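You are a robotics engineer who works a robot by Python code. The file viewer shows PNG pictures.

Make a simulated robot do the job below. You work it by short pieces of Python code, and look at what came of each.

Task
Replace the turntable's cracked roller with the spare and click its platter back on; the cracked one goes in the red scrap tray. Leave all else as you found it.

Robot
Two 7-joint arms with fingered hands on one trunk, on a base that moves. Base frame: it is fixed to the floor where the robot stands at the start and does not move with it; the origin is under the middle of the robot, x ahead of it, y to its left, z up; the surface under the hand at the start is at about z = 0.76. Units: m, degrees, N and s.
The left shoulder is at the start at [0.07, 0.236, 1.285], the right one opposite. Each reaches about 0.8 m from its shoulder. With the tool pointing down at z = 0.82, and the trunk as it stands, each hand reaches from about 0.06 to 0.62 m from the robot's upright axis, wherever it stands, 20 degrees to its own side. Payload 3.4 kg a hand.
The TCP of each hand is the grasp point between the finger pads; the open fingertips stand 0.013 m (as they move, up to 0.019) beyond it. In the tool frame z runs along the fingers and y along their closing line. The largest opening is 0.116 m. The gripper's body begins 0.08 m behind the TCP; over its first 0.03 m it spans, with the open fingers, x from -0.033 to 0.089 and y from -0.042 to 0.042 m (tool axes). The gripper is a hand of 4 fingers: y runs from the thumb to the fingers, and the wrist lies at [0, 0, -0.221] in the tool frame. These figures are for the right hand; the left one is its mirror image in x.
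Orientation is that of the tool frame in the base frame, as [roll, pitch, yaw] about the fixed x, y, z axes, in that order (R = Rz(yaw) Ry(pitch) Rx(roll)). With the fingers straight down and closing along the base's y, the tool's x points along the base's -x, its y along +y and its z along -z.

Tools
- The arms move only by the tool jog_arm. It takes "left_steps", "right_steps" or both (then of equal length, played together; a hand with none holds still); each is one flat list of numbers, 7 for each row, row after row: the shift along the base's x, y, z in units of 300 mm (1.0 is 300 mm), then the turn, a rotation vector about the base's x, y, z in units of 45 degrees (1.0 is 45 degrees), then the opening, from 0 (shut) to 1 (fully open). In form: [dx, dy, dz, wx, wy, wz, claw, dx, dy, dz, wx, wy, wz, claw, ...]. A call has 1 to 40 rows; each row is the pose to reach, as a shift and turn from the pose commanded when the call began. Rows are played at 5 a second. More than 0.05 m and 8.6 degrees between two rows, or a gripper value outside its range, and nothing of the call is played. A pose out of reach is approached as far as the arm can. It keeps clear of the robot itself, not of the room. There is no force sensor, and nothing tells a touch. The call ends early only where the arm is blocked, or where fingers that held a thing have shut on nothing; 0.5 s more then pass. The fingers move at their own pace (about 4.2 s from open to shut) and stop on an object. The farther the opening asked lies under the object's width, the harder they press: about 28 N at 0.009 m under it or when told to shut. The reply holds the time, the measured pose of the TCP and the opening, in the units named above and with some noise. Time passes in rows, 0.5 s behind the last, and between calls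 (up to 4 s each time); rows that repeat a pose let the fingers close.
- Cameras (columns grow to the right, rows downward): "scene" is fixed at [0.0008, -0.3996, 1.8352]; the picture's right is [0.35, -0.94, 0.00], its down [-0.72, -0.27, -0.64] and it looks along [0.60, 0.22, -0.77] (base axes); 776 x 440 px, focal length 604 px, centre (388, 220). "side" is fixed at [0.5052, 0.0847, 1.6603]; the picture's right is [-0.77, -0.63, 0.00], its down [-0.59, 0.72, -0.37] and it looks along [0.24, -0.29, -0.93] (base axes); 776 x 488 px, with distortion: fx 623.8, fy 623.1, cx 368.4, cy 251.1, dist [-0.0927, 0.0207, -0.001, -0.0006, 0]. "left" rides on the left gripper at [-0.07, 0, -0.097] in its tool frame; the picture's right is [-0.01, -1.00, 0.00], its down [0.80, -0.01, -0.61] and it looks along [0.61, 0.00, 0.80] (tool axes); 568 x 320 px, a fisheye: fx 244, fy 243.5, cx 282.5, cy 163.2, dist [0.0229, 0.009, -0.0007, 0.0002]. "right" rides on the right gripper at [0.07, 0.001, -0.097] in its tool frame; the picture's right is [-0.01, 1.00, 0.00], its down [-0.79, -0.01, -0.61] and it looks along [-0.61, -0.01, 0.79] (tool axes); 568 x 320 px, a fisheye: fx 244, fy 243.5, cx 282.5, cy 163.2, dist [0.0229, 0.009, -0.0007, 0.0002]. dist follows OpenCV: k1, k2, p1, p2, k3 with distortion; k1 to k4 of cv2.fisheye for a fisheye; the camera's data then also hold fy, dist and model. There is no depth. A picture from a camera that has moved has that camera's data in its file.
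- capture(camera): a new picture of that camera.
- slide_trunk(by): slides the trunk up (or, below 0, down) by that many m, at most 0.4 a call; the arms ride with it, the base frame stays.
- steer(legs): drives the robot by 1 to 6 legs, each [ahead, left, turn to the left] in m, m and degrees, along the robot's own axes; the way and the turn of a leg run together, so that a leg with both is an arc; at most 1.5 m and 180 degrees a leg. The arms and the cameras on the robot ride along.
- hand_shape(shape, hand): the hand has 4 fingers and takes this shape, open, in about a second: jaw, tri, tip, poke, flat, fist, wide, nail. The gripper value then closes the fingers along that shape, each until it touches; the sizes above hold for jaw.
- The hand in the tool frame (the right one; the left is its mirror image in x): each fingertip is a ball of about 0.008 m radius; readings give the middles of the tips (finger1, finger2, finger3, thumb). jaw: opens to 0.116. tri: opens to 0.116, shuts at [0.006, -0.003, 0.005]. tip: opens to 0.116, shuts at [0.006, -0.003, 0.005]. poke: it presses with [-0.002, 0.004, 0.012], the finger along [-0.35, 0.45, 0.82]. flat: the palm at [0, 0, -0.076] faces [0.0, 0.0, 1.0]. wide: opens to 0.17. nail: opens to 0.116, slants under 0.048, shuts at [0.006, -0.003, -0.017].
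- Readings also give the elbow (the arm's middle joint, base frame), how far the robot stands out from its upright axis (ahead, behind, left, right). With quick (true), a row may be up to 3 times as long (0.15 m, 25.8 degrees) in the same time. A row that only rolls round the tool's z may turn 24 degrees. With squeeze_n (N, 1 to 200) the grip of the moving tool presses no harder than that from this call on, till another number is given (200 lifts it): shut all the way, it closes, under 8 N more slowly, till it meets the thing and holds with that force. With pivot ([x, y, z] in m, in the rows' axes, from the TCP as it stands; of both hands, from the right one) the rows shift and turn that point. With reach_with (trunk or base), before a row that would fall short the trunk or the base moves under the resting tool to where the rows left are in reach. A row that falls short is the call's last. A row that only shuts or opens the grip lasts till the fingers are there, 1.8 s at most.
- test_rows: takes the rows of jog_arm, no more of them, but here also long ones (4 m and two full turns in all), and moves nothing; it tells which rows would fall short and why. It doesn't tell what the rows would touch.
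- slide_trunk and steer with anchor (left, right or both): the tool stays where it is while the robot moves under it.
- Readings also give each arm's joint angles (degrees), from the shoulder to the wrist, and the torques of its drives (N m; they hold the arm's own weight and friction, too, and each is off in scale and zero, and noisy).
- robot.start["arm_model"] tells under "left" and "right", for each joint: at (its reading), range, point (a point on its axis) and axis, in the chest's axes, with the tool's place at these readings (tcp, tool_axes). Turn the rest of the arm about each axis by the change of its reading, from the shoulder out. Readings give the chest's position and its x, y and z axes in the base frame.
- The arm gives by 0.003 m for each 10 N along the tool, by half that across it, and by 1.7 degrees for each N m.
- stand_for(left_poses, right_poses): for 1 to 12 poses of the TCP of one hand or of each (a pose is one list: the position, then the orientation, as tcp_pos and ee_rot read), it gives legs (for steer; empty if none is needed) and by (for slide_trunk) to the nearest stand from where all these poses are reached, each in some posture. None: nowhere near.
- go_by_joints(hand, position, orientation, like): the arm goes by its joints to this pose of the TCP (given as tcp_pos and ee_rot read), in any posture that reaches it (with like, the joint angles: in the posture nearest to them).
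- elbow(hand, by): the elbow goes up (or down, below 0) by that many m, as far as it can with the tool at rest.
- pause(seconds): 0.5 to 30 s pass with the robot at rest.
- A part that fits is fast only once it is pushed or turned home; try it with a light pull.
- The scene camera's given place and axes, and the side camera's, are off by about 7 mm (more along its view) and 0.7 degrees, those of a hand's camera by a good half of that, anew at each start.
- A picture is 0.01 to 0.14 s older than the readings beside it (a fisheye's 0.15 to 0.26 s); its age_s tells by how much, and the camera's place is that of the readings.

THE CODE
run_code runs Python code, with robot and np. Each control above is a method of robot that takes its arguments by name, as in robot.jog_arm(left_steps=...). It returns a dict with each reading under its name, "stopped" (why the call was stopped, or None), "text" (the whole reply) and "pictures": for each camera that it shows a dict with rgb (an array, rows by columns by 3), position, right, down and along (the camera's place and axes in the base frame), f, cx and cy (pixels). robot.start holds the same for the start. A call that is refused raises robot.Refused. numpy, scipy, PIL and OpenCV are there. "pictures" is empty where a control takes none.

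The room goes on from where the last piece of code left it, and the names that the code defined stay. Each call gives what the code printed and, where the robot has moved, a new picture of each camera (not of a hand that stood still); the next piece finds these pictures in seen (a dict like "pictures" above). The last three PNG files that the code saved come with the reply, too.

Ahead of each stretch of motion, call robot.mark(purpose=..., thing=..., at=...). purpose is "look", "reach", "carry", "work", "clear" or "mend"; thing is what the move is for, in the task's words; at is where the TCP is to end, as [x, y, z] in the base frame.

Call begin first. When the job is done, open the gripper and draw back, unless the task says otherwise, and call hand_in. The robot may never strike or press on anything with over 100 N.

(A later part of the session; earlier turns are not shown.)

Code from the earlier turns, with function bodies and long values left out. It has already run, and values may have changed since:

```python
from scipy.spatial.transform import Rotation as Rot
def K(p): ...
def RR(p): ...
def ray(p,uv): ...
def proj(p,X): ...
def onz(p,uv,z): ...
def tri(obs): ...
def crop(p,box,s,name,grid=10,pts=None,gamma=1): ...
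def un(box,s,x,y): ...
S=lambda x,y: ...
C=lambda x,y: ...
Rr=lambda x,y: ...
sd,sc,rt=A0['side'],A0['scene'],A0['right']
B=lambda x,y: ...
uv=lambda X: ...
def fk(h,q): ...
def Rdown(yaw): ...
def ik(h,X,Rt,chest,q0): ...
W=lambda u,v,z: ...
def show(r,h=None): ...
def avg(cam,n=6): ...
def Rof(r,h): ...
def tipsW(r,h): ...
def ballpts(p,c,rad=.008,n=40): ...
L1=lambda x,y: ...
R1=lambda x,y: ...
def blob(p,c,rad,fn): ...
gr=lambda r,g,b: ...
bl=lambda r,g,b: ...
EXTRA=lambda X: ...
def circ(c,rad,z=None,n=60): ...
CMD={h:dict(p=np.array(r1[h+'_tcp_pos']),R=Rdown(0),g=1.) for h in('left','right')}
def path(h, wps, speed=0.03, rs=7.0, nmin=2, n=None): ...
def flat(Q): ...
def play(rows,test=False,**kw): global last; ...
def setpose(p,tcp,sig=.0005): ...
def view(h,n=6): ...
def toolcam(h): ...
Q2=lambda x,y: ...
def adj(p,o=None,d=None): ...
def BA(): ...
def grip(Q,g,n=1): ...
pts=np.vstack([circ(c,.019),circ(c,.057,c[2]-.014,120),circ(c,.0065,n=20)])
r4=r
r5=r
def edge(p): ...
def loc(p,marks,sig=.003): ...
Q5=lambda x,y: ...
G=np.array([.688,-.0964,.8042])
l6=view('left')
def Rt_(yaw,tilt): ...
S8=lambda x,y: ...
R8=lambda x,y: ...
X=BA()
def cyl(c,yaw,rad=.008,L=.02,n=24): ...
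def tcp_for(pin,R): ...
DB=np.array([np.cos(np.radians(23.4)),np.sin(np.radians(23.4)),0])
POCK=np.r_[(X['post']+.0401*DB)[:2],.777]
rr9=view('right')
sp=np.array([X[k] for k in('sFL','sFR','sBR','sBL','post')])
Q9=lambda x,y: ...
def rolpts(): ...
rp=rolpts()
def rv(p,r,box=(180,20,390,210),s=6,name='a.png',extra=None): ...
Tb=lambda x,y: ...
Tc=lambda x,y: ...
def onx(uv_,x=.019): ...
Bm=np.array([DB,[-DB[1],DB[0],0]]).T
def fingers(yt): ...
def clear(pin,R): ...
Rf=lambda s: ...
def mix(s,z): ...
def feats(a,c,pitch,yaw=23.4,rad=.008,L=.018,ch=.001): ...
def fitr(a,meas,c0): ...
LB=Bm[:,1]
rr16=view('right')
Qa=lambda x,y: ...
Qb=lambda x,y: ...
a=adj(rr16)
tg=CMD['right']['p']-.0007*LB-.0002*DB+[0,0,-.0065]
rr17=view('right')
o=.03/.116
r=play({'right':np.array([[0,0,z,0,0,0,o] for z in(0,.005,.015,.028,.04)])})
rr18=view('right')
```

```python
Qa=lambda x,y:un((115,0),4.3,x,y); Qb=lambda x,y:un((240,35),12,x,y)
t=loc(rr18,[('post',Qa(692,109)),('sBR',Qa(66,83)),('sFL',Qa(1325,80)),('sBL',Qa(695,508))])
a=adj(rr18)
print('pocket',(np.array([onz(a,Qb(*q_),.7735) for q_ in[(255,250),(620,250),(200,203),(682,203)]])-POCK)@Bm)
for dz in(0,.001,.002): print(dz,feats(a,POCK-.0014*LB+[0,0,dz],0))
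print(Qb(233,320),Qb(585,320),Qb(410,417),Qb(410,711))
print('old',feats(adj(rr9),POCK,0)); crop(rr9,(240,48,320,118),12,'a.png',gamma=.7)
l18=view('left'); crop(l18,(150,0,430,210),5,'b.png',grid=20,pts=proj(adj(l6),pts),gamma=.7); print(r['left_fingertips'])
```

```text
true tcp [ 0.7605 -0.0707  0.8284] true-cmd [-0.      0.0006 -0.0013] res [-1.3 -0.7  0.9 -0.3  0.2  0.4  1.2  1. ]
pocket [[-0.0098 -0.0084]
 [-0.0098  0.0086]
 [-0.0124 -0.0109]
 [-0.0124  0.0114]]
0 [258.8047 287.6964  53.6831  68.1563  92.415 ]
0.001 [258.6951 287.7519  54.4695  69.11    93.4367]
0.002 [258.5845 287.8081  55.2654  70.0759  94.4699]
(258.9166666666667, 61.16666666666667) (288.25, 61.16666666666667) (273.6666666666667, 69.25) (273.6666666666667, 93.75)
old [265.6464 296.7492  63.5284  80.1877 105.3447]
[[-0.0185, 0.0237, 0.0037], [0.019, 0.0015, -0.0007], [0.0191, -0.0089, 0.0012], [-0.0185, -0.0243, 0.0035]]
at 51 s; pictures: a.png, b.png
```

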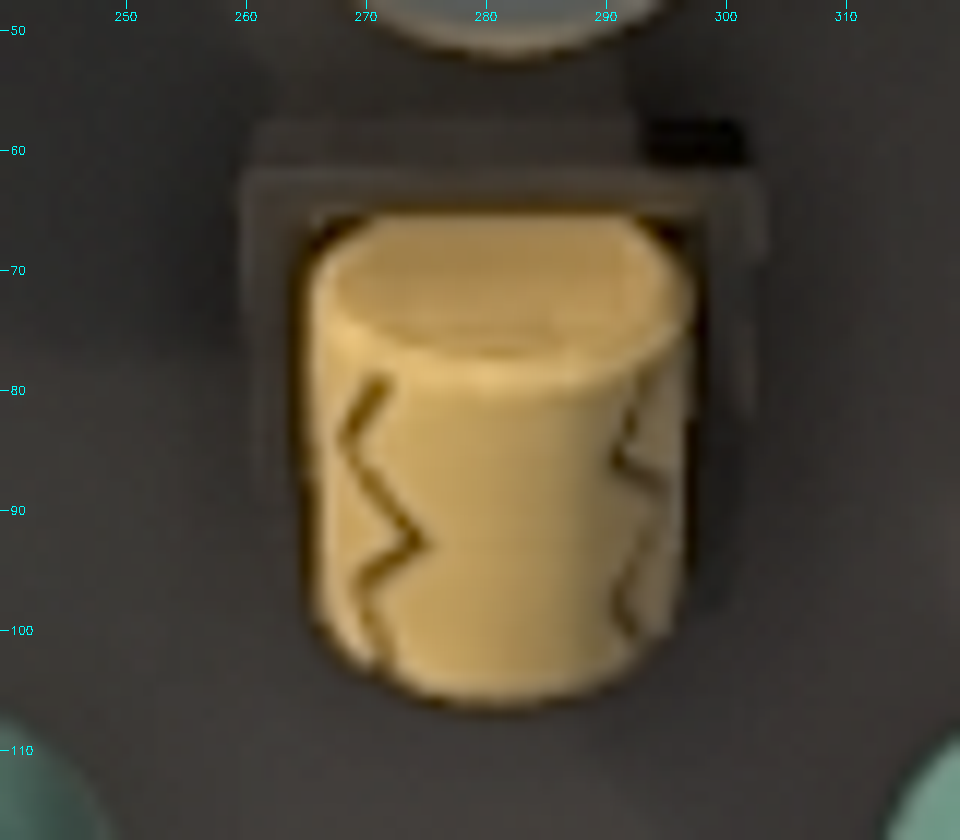

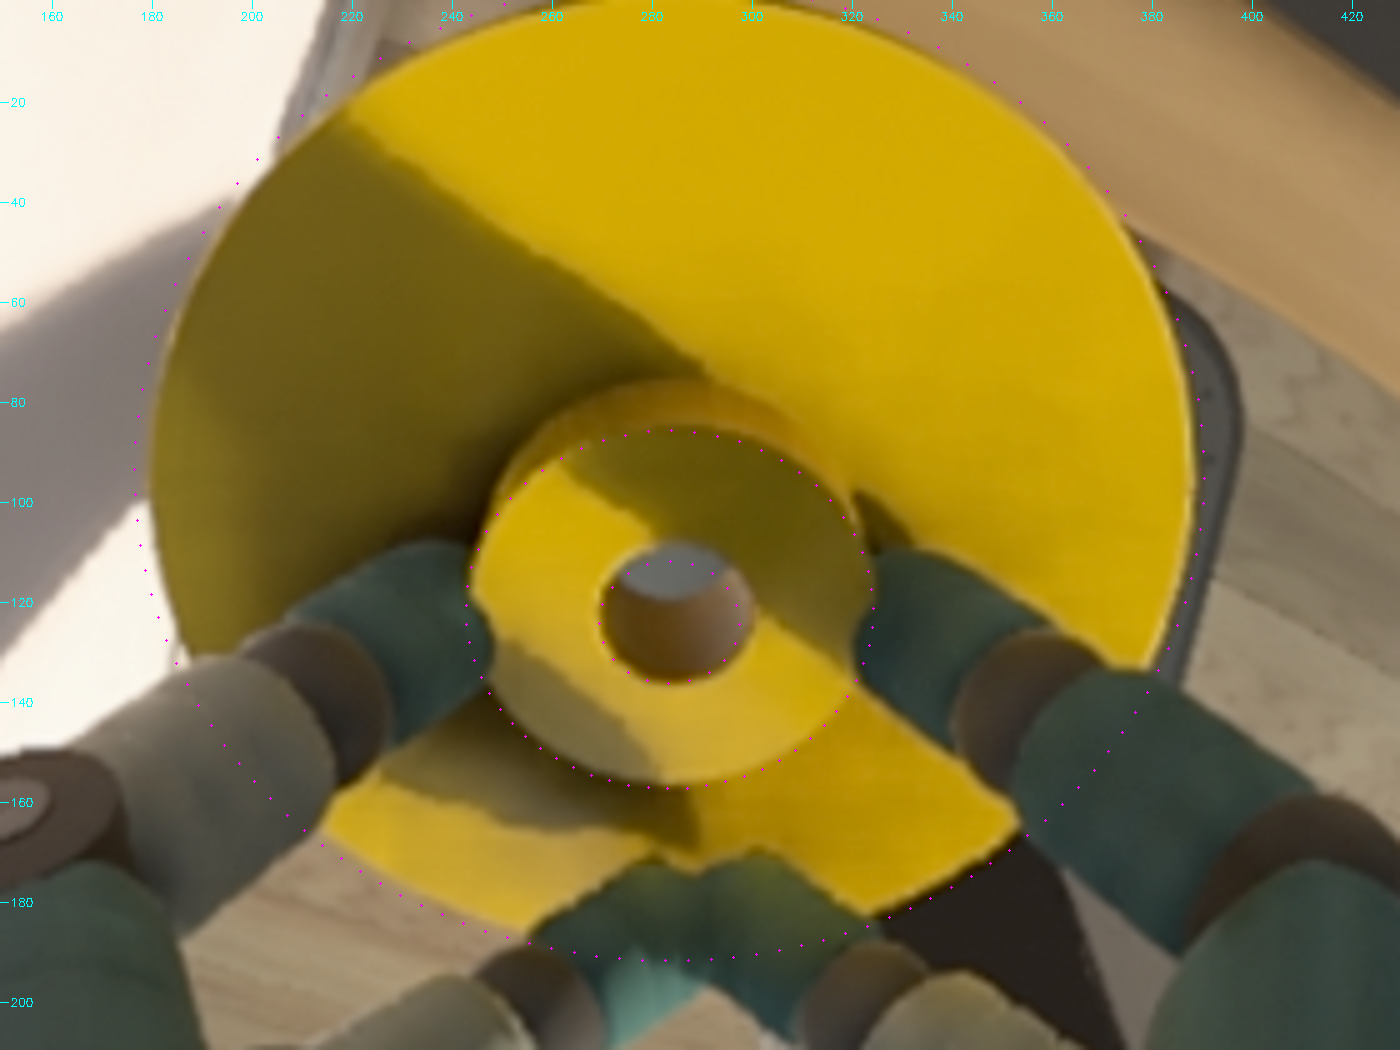

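```python
BACK=np.array([.6428,-.286,.871]); c0=CMD['right']['p']; mid=c0+.2*(BACK-c0); mid[2]=.852
dR=Rot.from_matrix(Rdown(68.4)@CMD['right']['R'].T).as_rotvec()
robot.mark(purpose='clear',thing='spare roller',at=list(BACK))
r=play({'right':path('right',[(mid,Rot.from_rotvec(.2*dR).as_matrix()@CMD['right']['R'],.116),(BACK,Rdown(68.4),.116)])}); show(r,'right'); r19=r
rr19=view('right'); sd19=avg('side',10)
crop(rr19,(220,190,360,290),9,'a.png',gamma=.8,pts=proj(adj(rr19),np.vstack([rp,sp])))
crop(sd19,(280,245,410,375),8,'b.png',gamma=.7,pts=proj(adj(sd),rp))
```

```text
right cmd [ 0.6428 -0.286   0.871 ] meas-cmd [ 0.      0.0001 -0.0008]
time 54.0
stopped None
robot x, y, heading [0.2731, -0.1738, 0.0]
chest position [0.2744, -0.1723, 1.285]
right_tcp_pos [0.6428, -0.2859, 0.8702]
right_ee_rot [-180.0, 0.1, -111.7]
right_grip_width 0.1156
right_fingertips [[0.019, 0.0657, 0.0049], [-0.0193, 0.0647, 0.0048], [-0.0192, -0.0663, 0.0048], [0.0189, -0.0667, 0.0046]]
right_joint angles [49.8, 39.7, -81.7, 110.7, 54.9, -84.0, -87.7]
right_joint torques [9.63, 0.55, 4.43, 2.92, -0.14, -0.09, -0.09]
right_elbow [0.518, -0.5595, 1.1442]
L elbow uv [0.2347 0.3118 1.0478]
at 54 s; pictures: scene, right, side, a.png, b.png
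```

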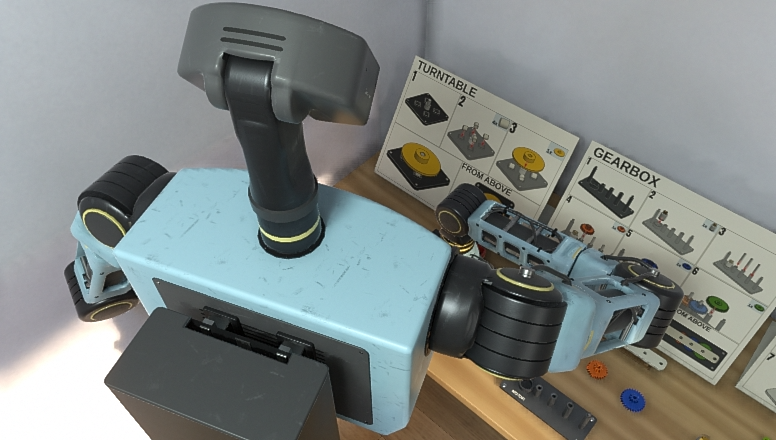

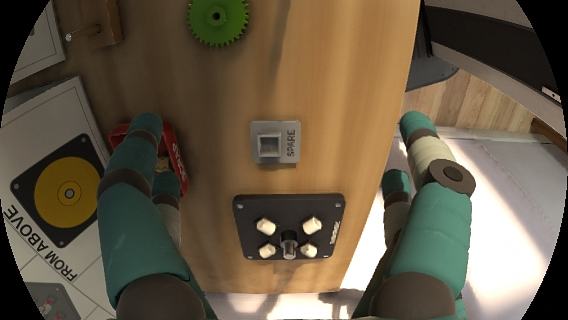

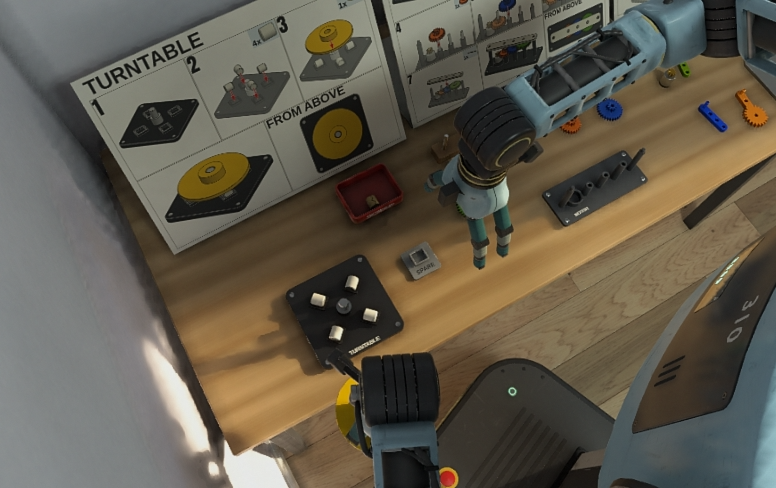

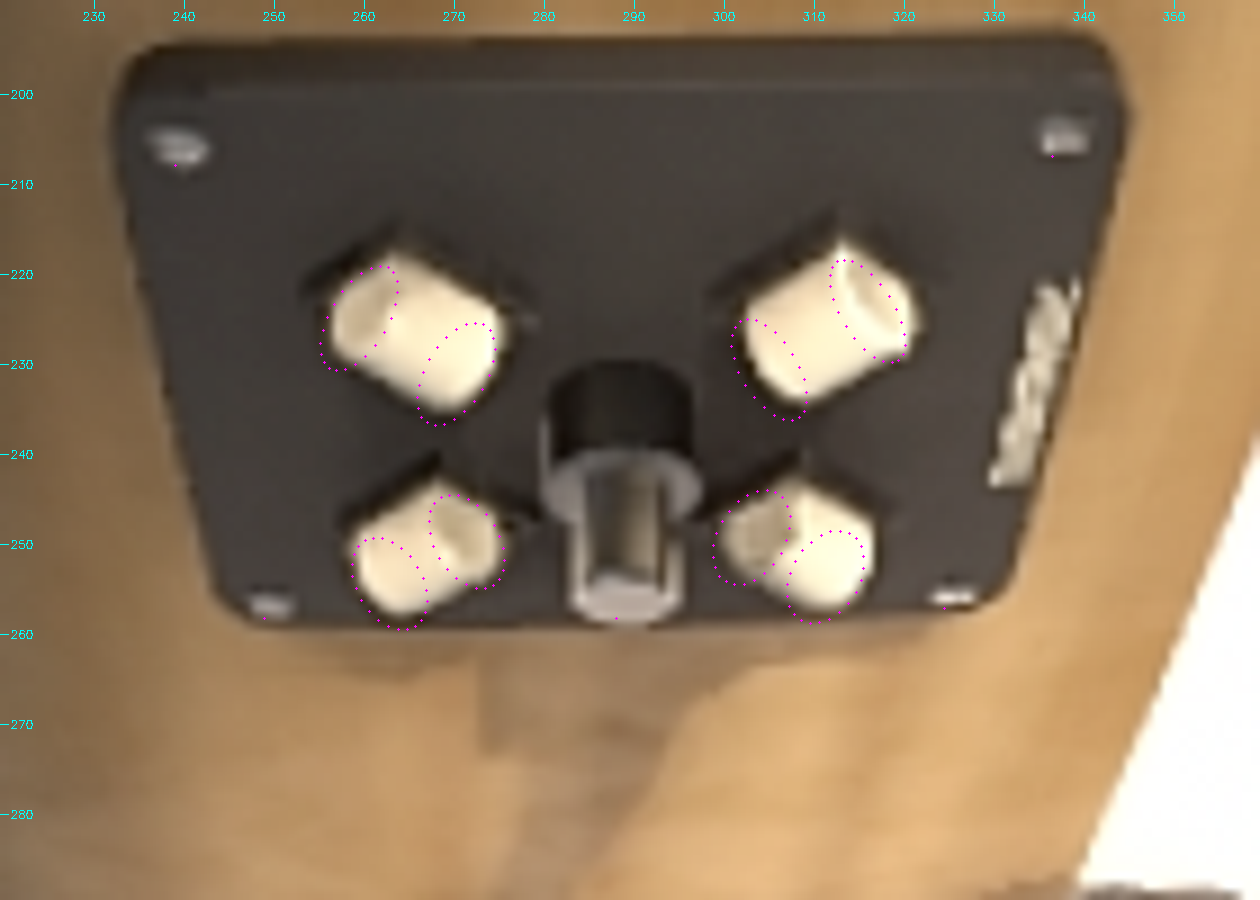

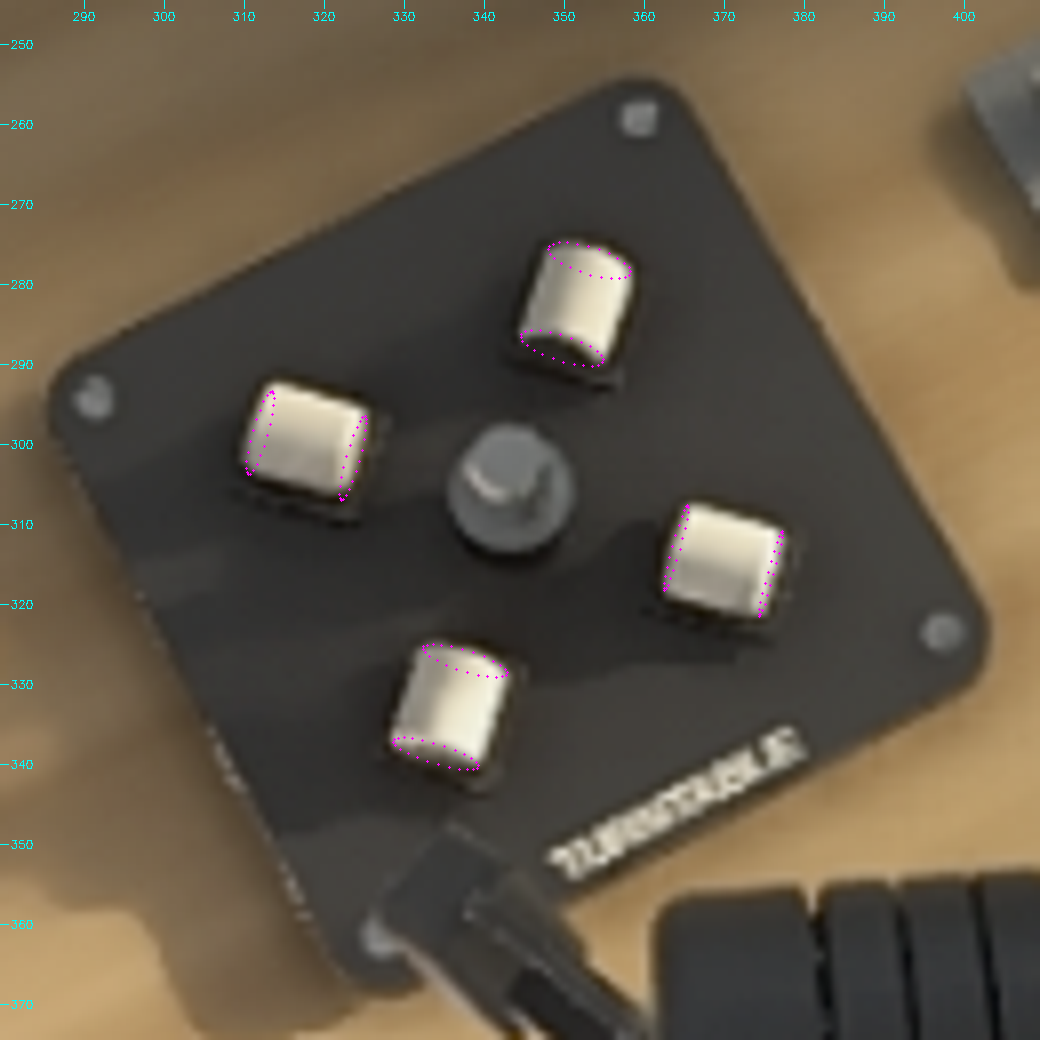

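```python
t=loc(rr19,[('post',R8(626,601)),('sBR',R8(180,148)),('sFR',R8(1063,137)),('sBL',R8(270,605)),('sFL',R8(953,597))])
H=G+[0,0,.025]; c0=CMD['left']['p']; mid=c0+.93*(H-c0); mid[2]=.846
robot.mark(purpose='carry',thing='platter',at=list(H))
r=play({'left':path('left',[(mid,None,None),(H,None,None)],speed=.024)}); show(r,'left'); r20=r
l20=view('left'); rr20=view('right'); rr20.update({k:rr19[k] for k in('d','position','right','down','along')})
crop(l20,(150,0,430,210),5,'a.png',grid=20,pts=np.vstack([proj(adj(l6),pts),proj(adj(l20),sp)]),gamma=.7)
crop(rr20,(220,190,360,320),9,'b.png',gamma=.8,pts=proj(adj(rr19),np.vstack([pts+[0,0,.025],sp])))
```

```text
true tcp [ 0.6447 -0.284   0.872 ] true-cmd [0.0019 0.002  0.001 ] res [-0.3  0.6  0.6 -0.5 -0.2  0.1 -0.1  0.3 -0.2 -0.4]
left cmd [ 0.688  -0.0964  0.8292] meas-cmd [-0.0007 -0.0002 -0.0004]
time 56.3
stopped None
robot x, y, heading [0.2731, -0.1738, 0.0]
chest position [0.2735, -0.1739, 1.2847]
left_tcp_pos [0.6873, -0.0966, 0.8288]
left_ee_rot [179.9, -0.2, -179.9]
left_grip_width 0.0271
left_fingertips [[-0.0185, 0.0237, 0.0037], [0.019, 0.0015, -0.0007], [0.0191, -0.0089, 0.0012], [-0.0185, -0.0243, 0.0035]]
left_joint angles [18.7, 10.7, -41.1, 91.1, 20.3, -98.4, 131.0]
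left_joint torques [8.04, -1.39, 2.43, 5.47, -0.06, 0.18, -0.04]
left_elbow [0.4484, 0.0957, 1.0348]
L elbow uv [0.3817 0.254  1.0348]
at 56 s; pictures: scene, left, side, a.png, b.png
```

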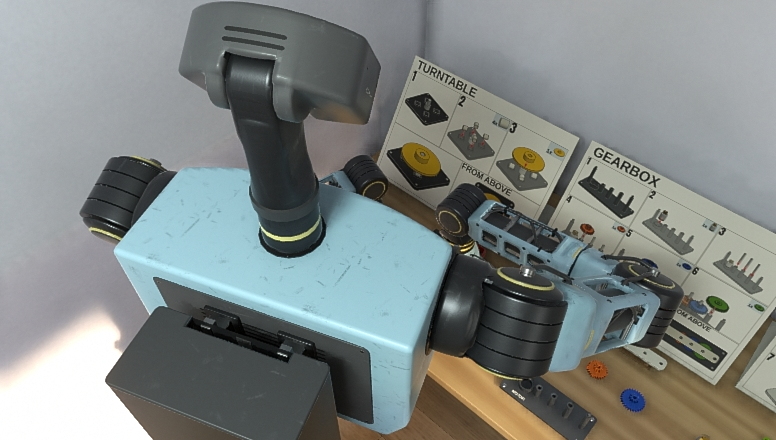

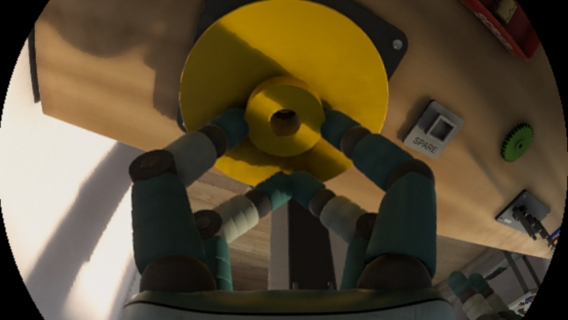

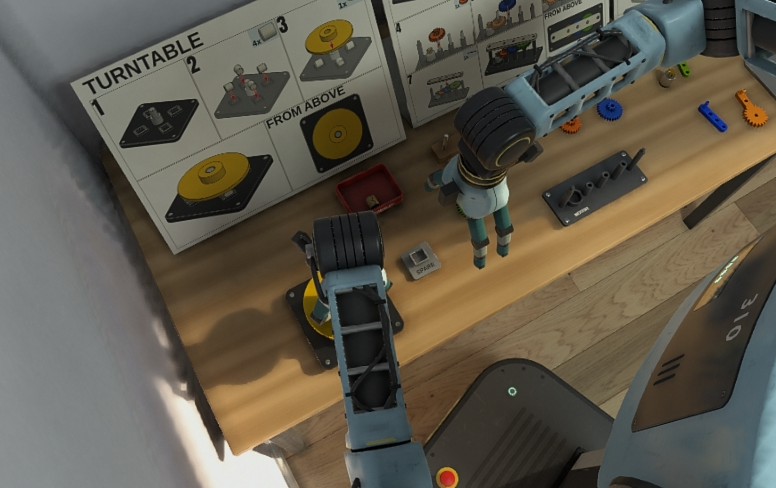

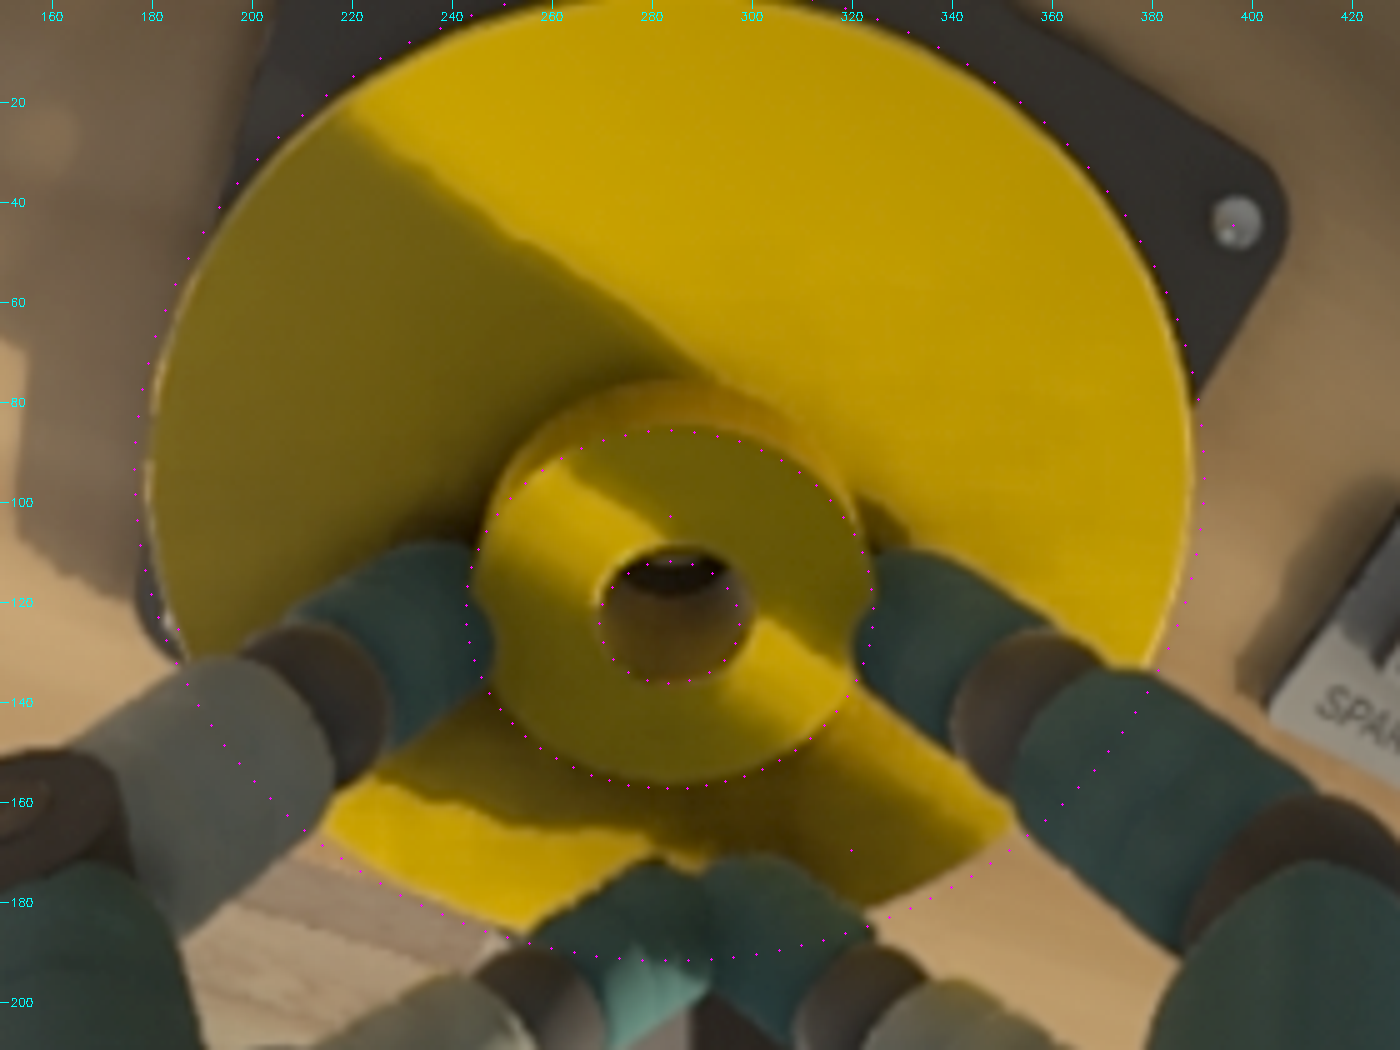

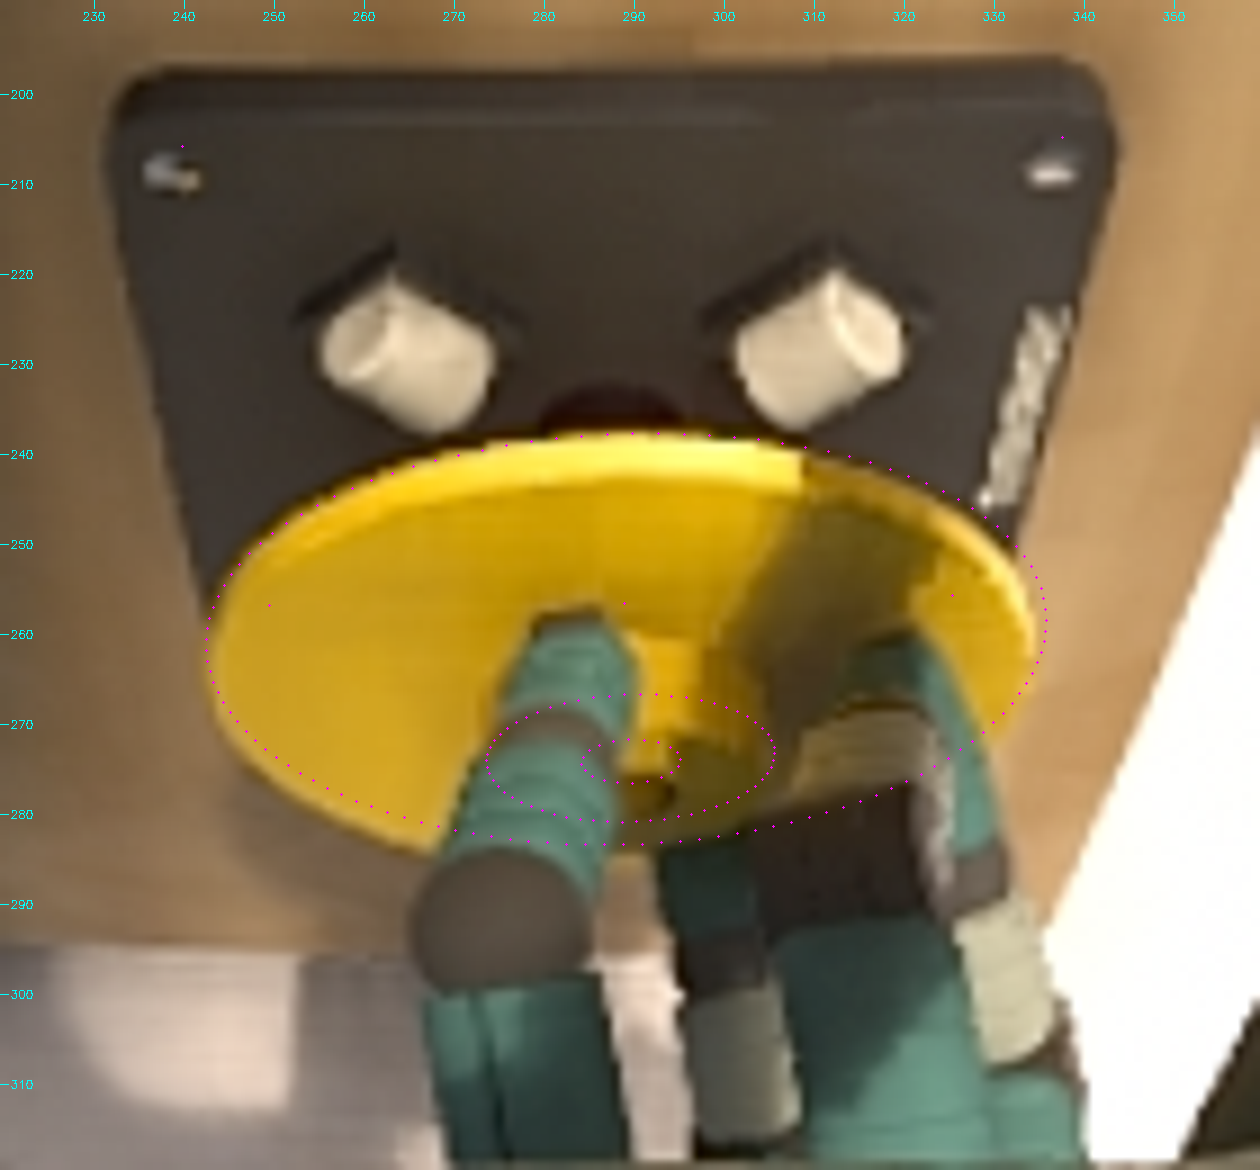

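```python
l20=view('left',10); rr20=view('right',10)
t=loc(rr20,[('sBR',R8(171,175)),('sFR',R8(1051,168)),('rBR',R8(407,355)),('rFR',R8(820,350))],sig=.001)
pts2=np.vstack([circ(X['post'],.019),circ(X['post'],.056,X['post'][2]-.014,120),circ(X['post'],.0068,n=20)])
crop(l20,(150,0,430,210),5,'a.png',grid=20,pts=np.vstack([proj(adj(l20),pts2+[0,0,.025]),proj(adj(l20),sp)]),gamma=.7)
crop(rr20,(220,190,360,320),9,'b.png',gamma=.8,pts=proj(adj(rr20),np.vstack([pts2+[0,0,.025],sp])))
crop(l20,(260,95,310,145),18,'c.png',gamma=.4,pts=proj(adj(l20),np.vstack([circ(X['post'],.0065),circ(X['post']+[0,0,.006],.0068)])))
```

```text
true tcp [ 0.6424 -0.2864  0.8703] true-cmd [-0.0004 -0.0004 -0.0007] res [ 0.7 -0.5  0.2 -1.  -0.2  0.5 -0.7  0.7]
at 56 s; pictures: a.png, b.png, c.png
```

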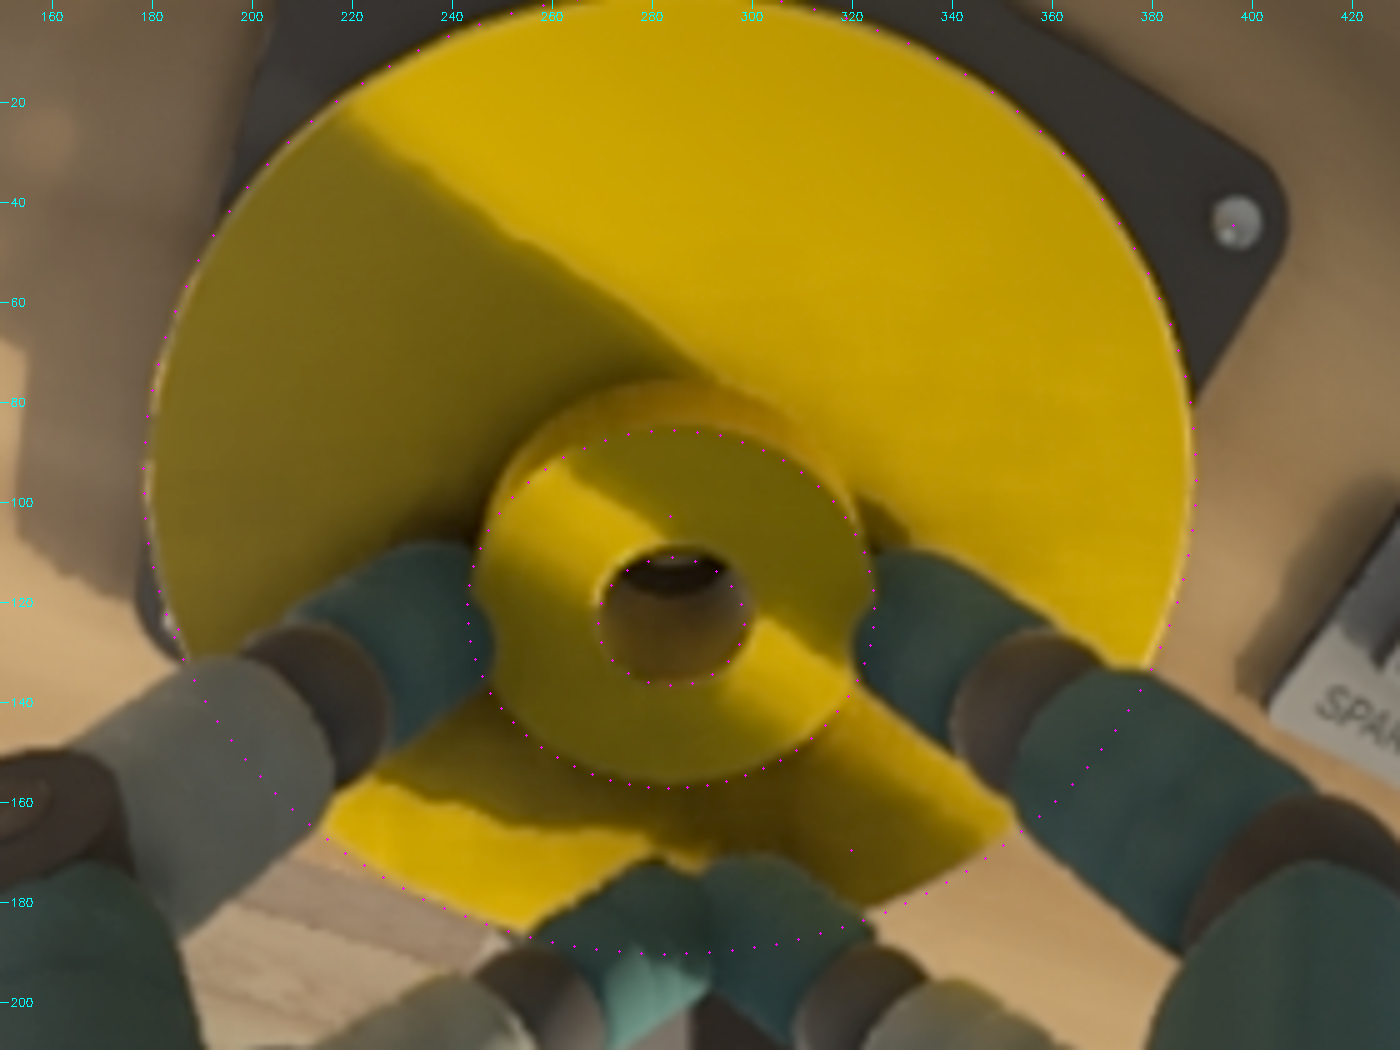

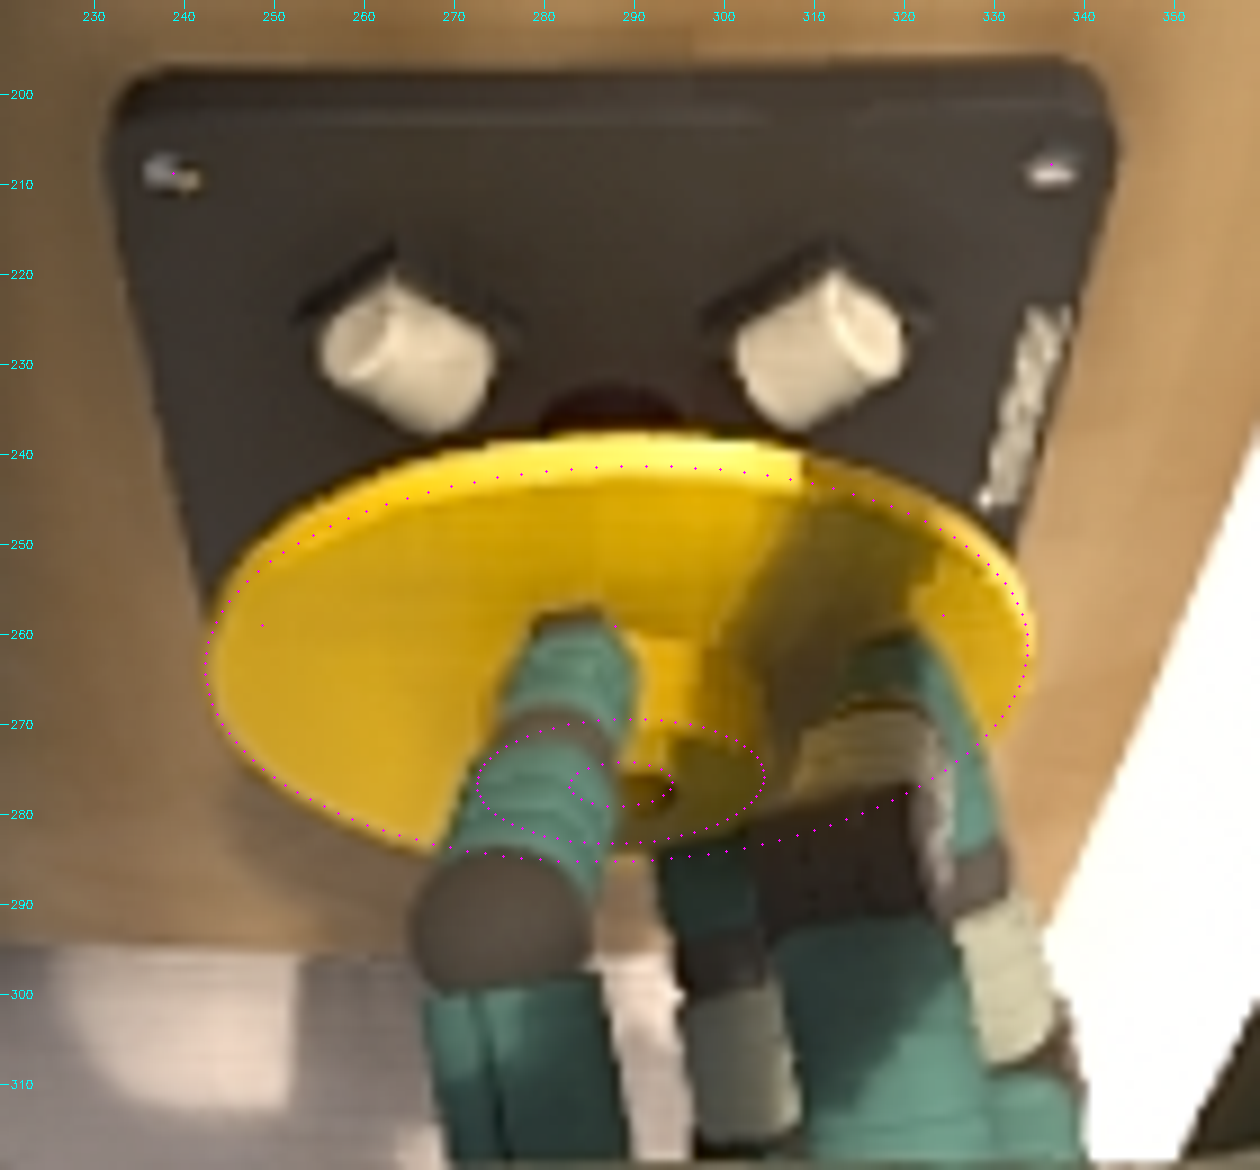

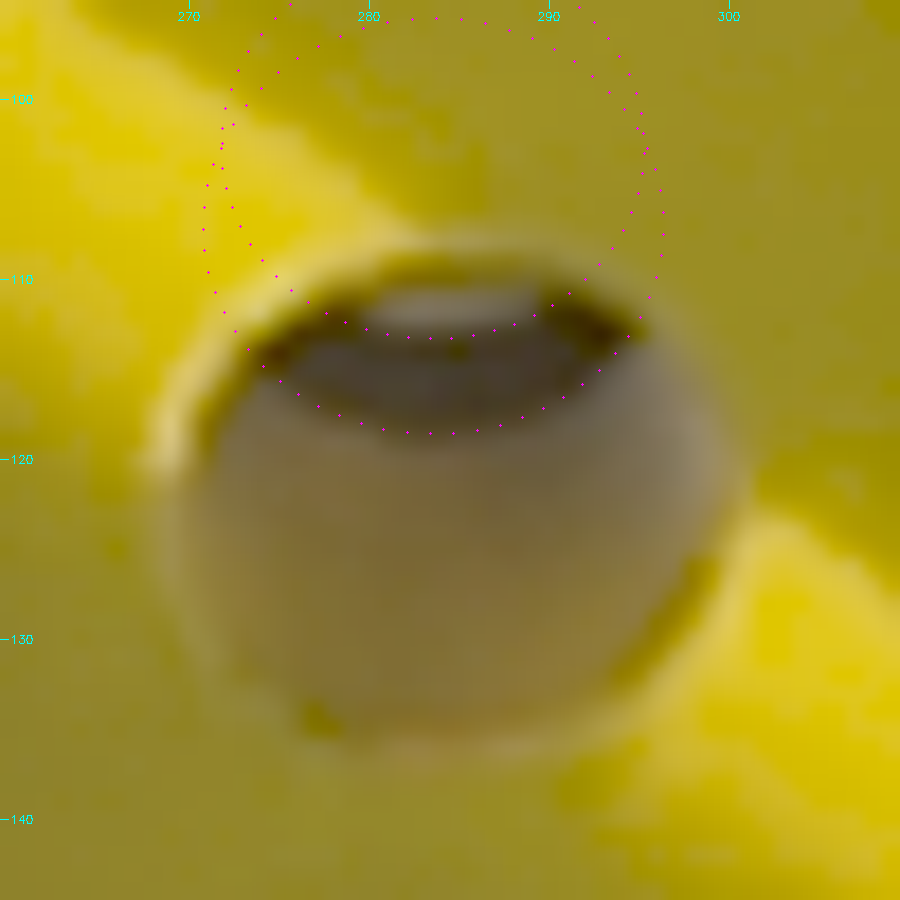

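```python
def force(r,r0,h='left'):
    q=np.array(r[h+'_joint angles']); p0=fk(h,q)[0]; J=np.array([(fk(h,q+.1*np.eye(7)[i])[0]-p0)/np.radians(.1) for i in range(7)])
    w=1/np.array([.5,.5,.3,.3,.06,.06,.06]); d=np.array(r[h+'_joint torques'])-r0[h+'_joint torques']
    return np.linalg.lstsq(J*w[:,None],d*w,rcond=None)[0].round(1)
robot.mark(purpose='carry',thing='platter',at=list(G+[0,0,.009]))
r=play({'left':path('left',[(G+[0,0,.009],None,None)],speed=.003)}); show(r,'left'); r21=r; print('F',force(r,r20), 'earlier pull',force(r4,r5))
l21=view('left'); rr21=view('right')
crop(l21,(150,0,430,210),5,'a.png',grid=20,pts=np.vstack([proj(adj(l20),pts2+[0,0,.025]),proj(adj(l21),sp)]),gamma=.6)
crop(rr21,(220,190,360,320),9,'b.png',gamma=.8,pts=proj(adj(rr20),np.vstack([pts2+[0,0,.009],sp])))
```

```text
left cmd [ 0.688  -0.0964  0.8132] meas-cmd [-0.0011 -0.0004 -0.0009]
time 58.1
stopped None
robot x, y, heading [0.2731, -0.1738, 0.0]
chest position [0.2736, -0.1739, 1.2847]
left_tcp_pos [0.6869, -0.0968, 0.8123]
left_ee_rot [179.9, -0.2, -179.9]
left_grip_width 0.0271
left_fingertips [[-0.0185, 0.0237, 0.0037], [0.019, 0.0015, -0.0007], [0.0191, -0.0089, 0.0012], [-0.0185, -0.0243, 0.0035]]
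left_joint angles [18.2, 10.4, -41.4, 88.5, 19.7, -95.6, 130.4]
left_joint torques [8.13, -1.37, 2.22, 5.28, -0.04, 0.17, -0.07]
left_elbow [0.4454, 0.0972, 1.0341]
L elbow uv [0.3783 0.2543 1.0341]
F [-0.1 -0.  -0.4] earlier pull [12.8 -2.2 -1.7]
at 58 s; pictures: scene, left, side, a.png, b.png
```

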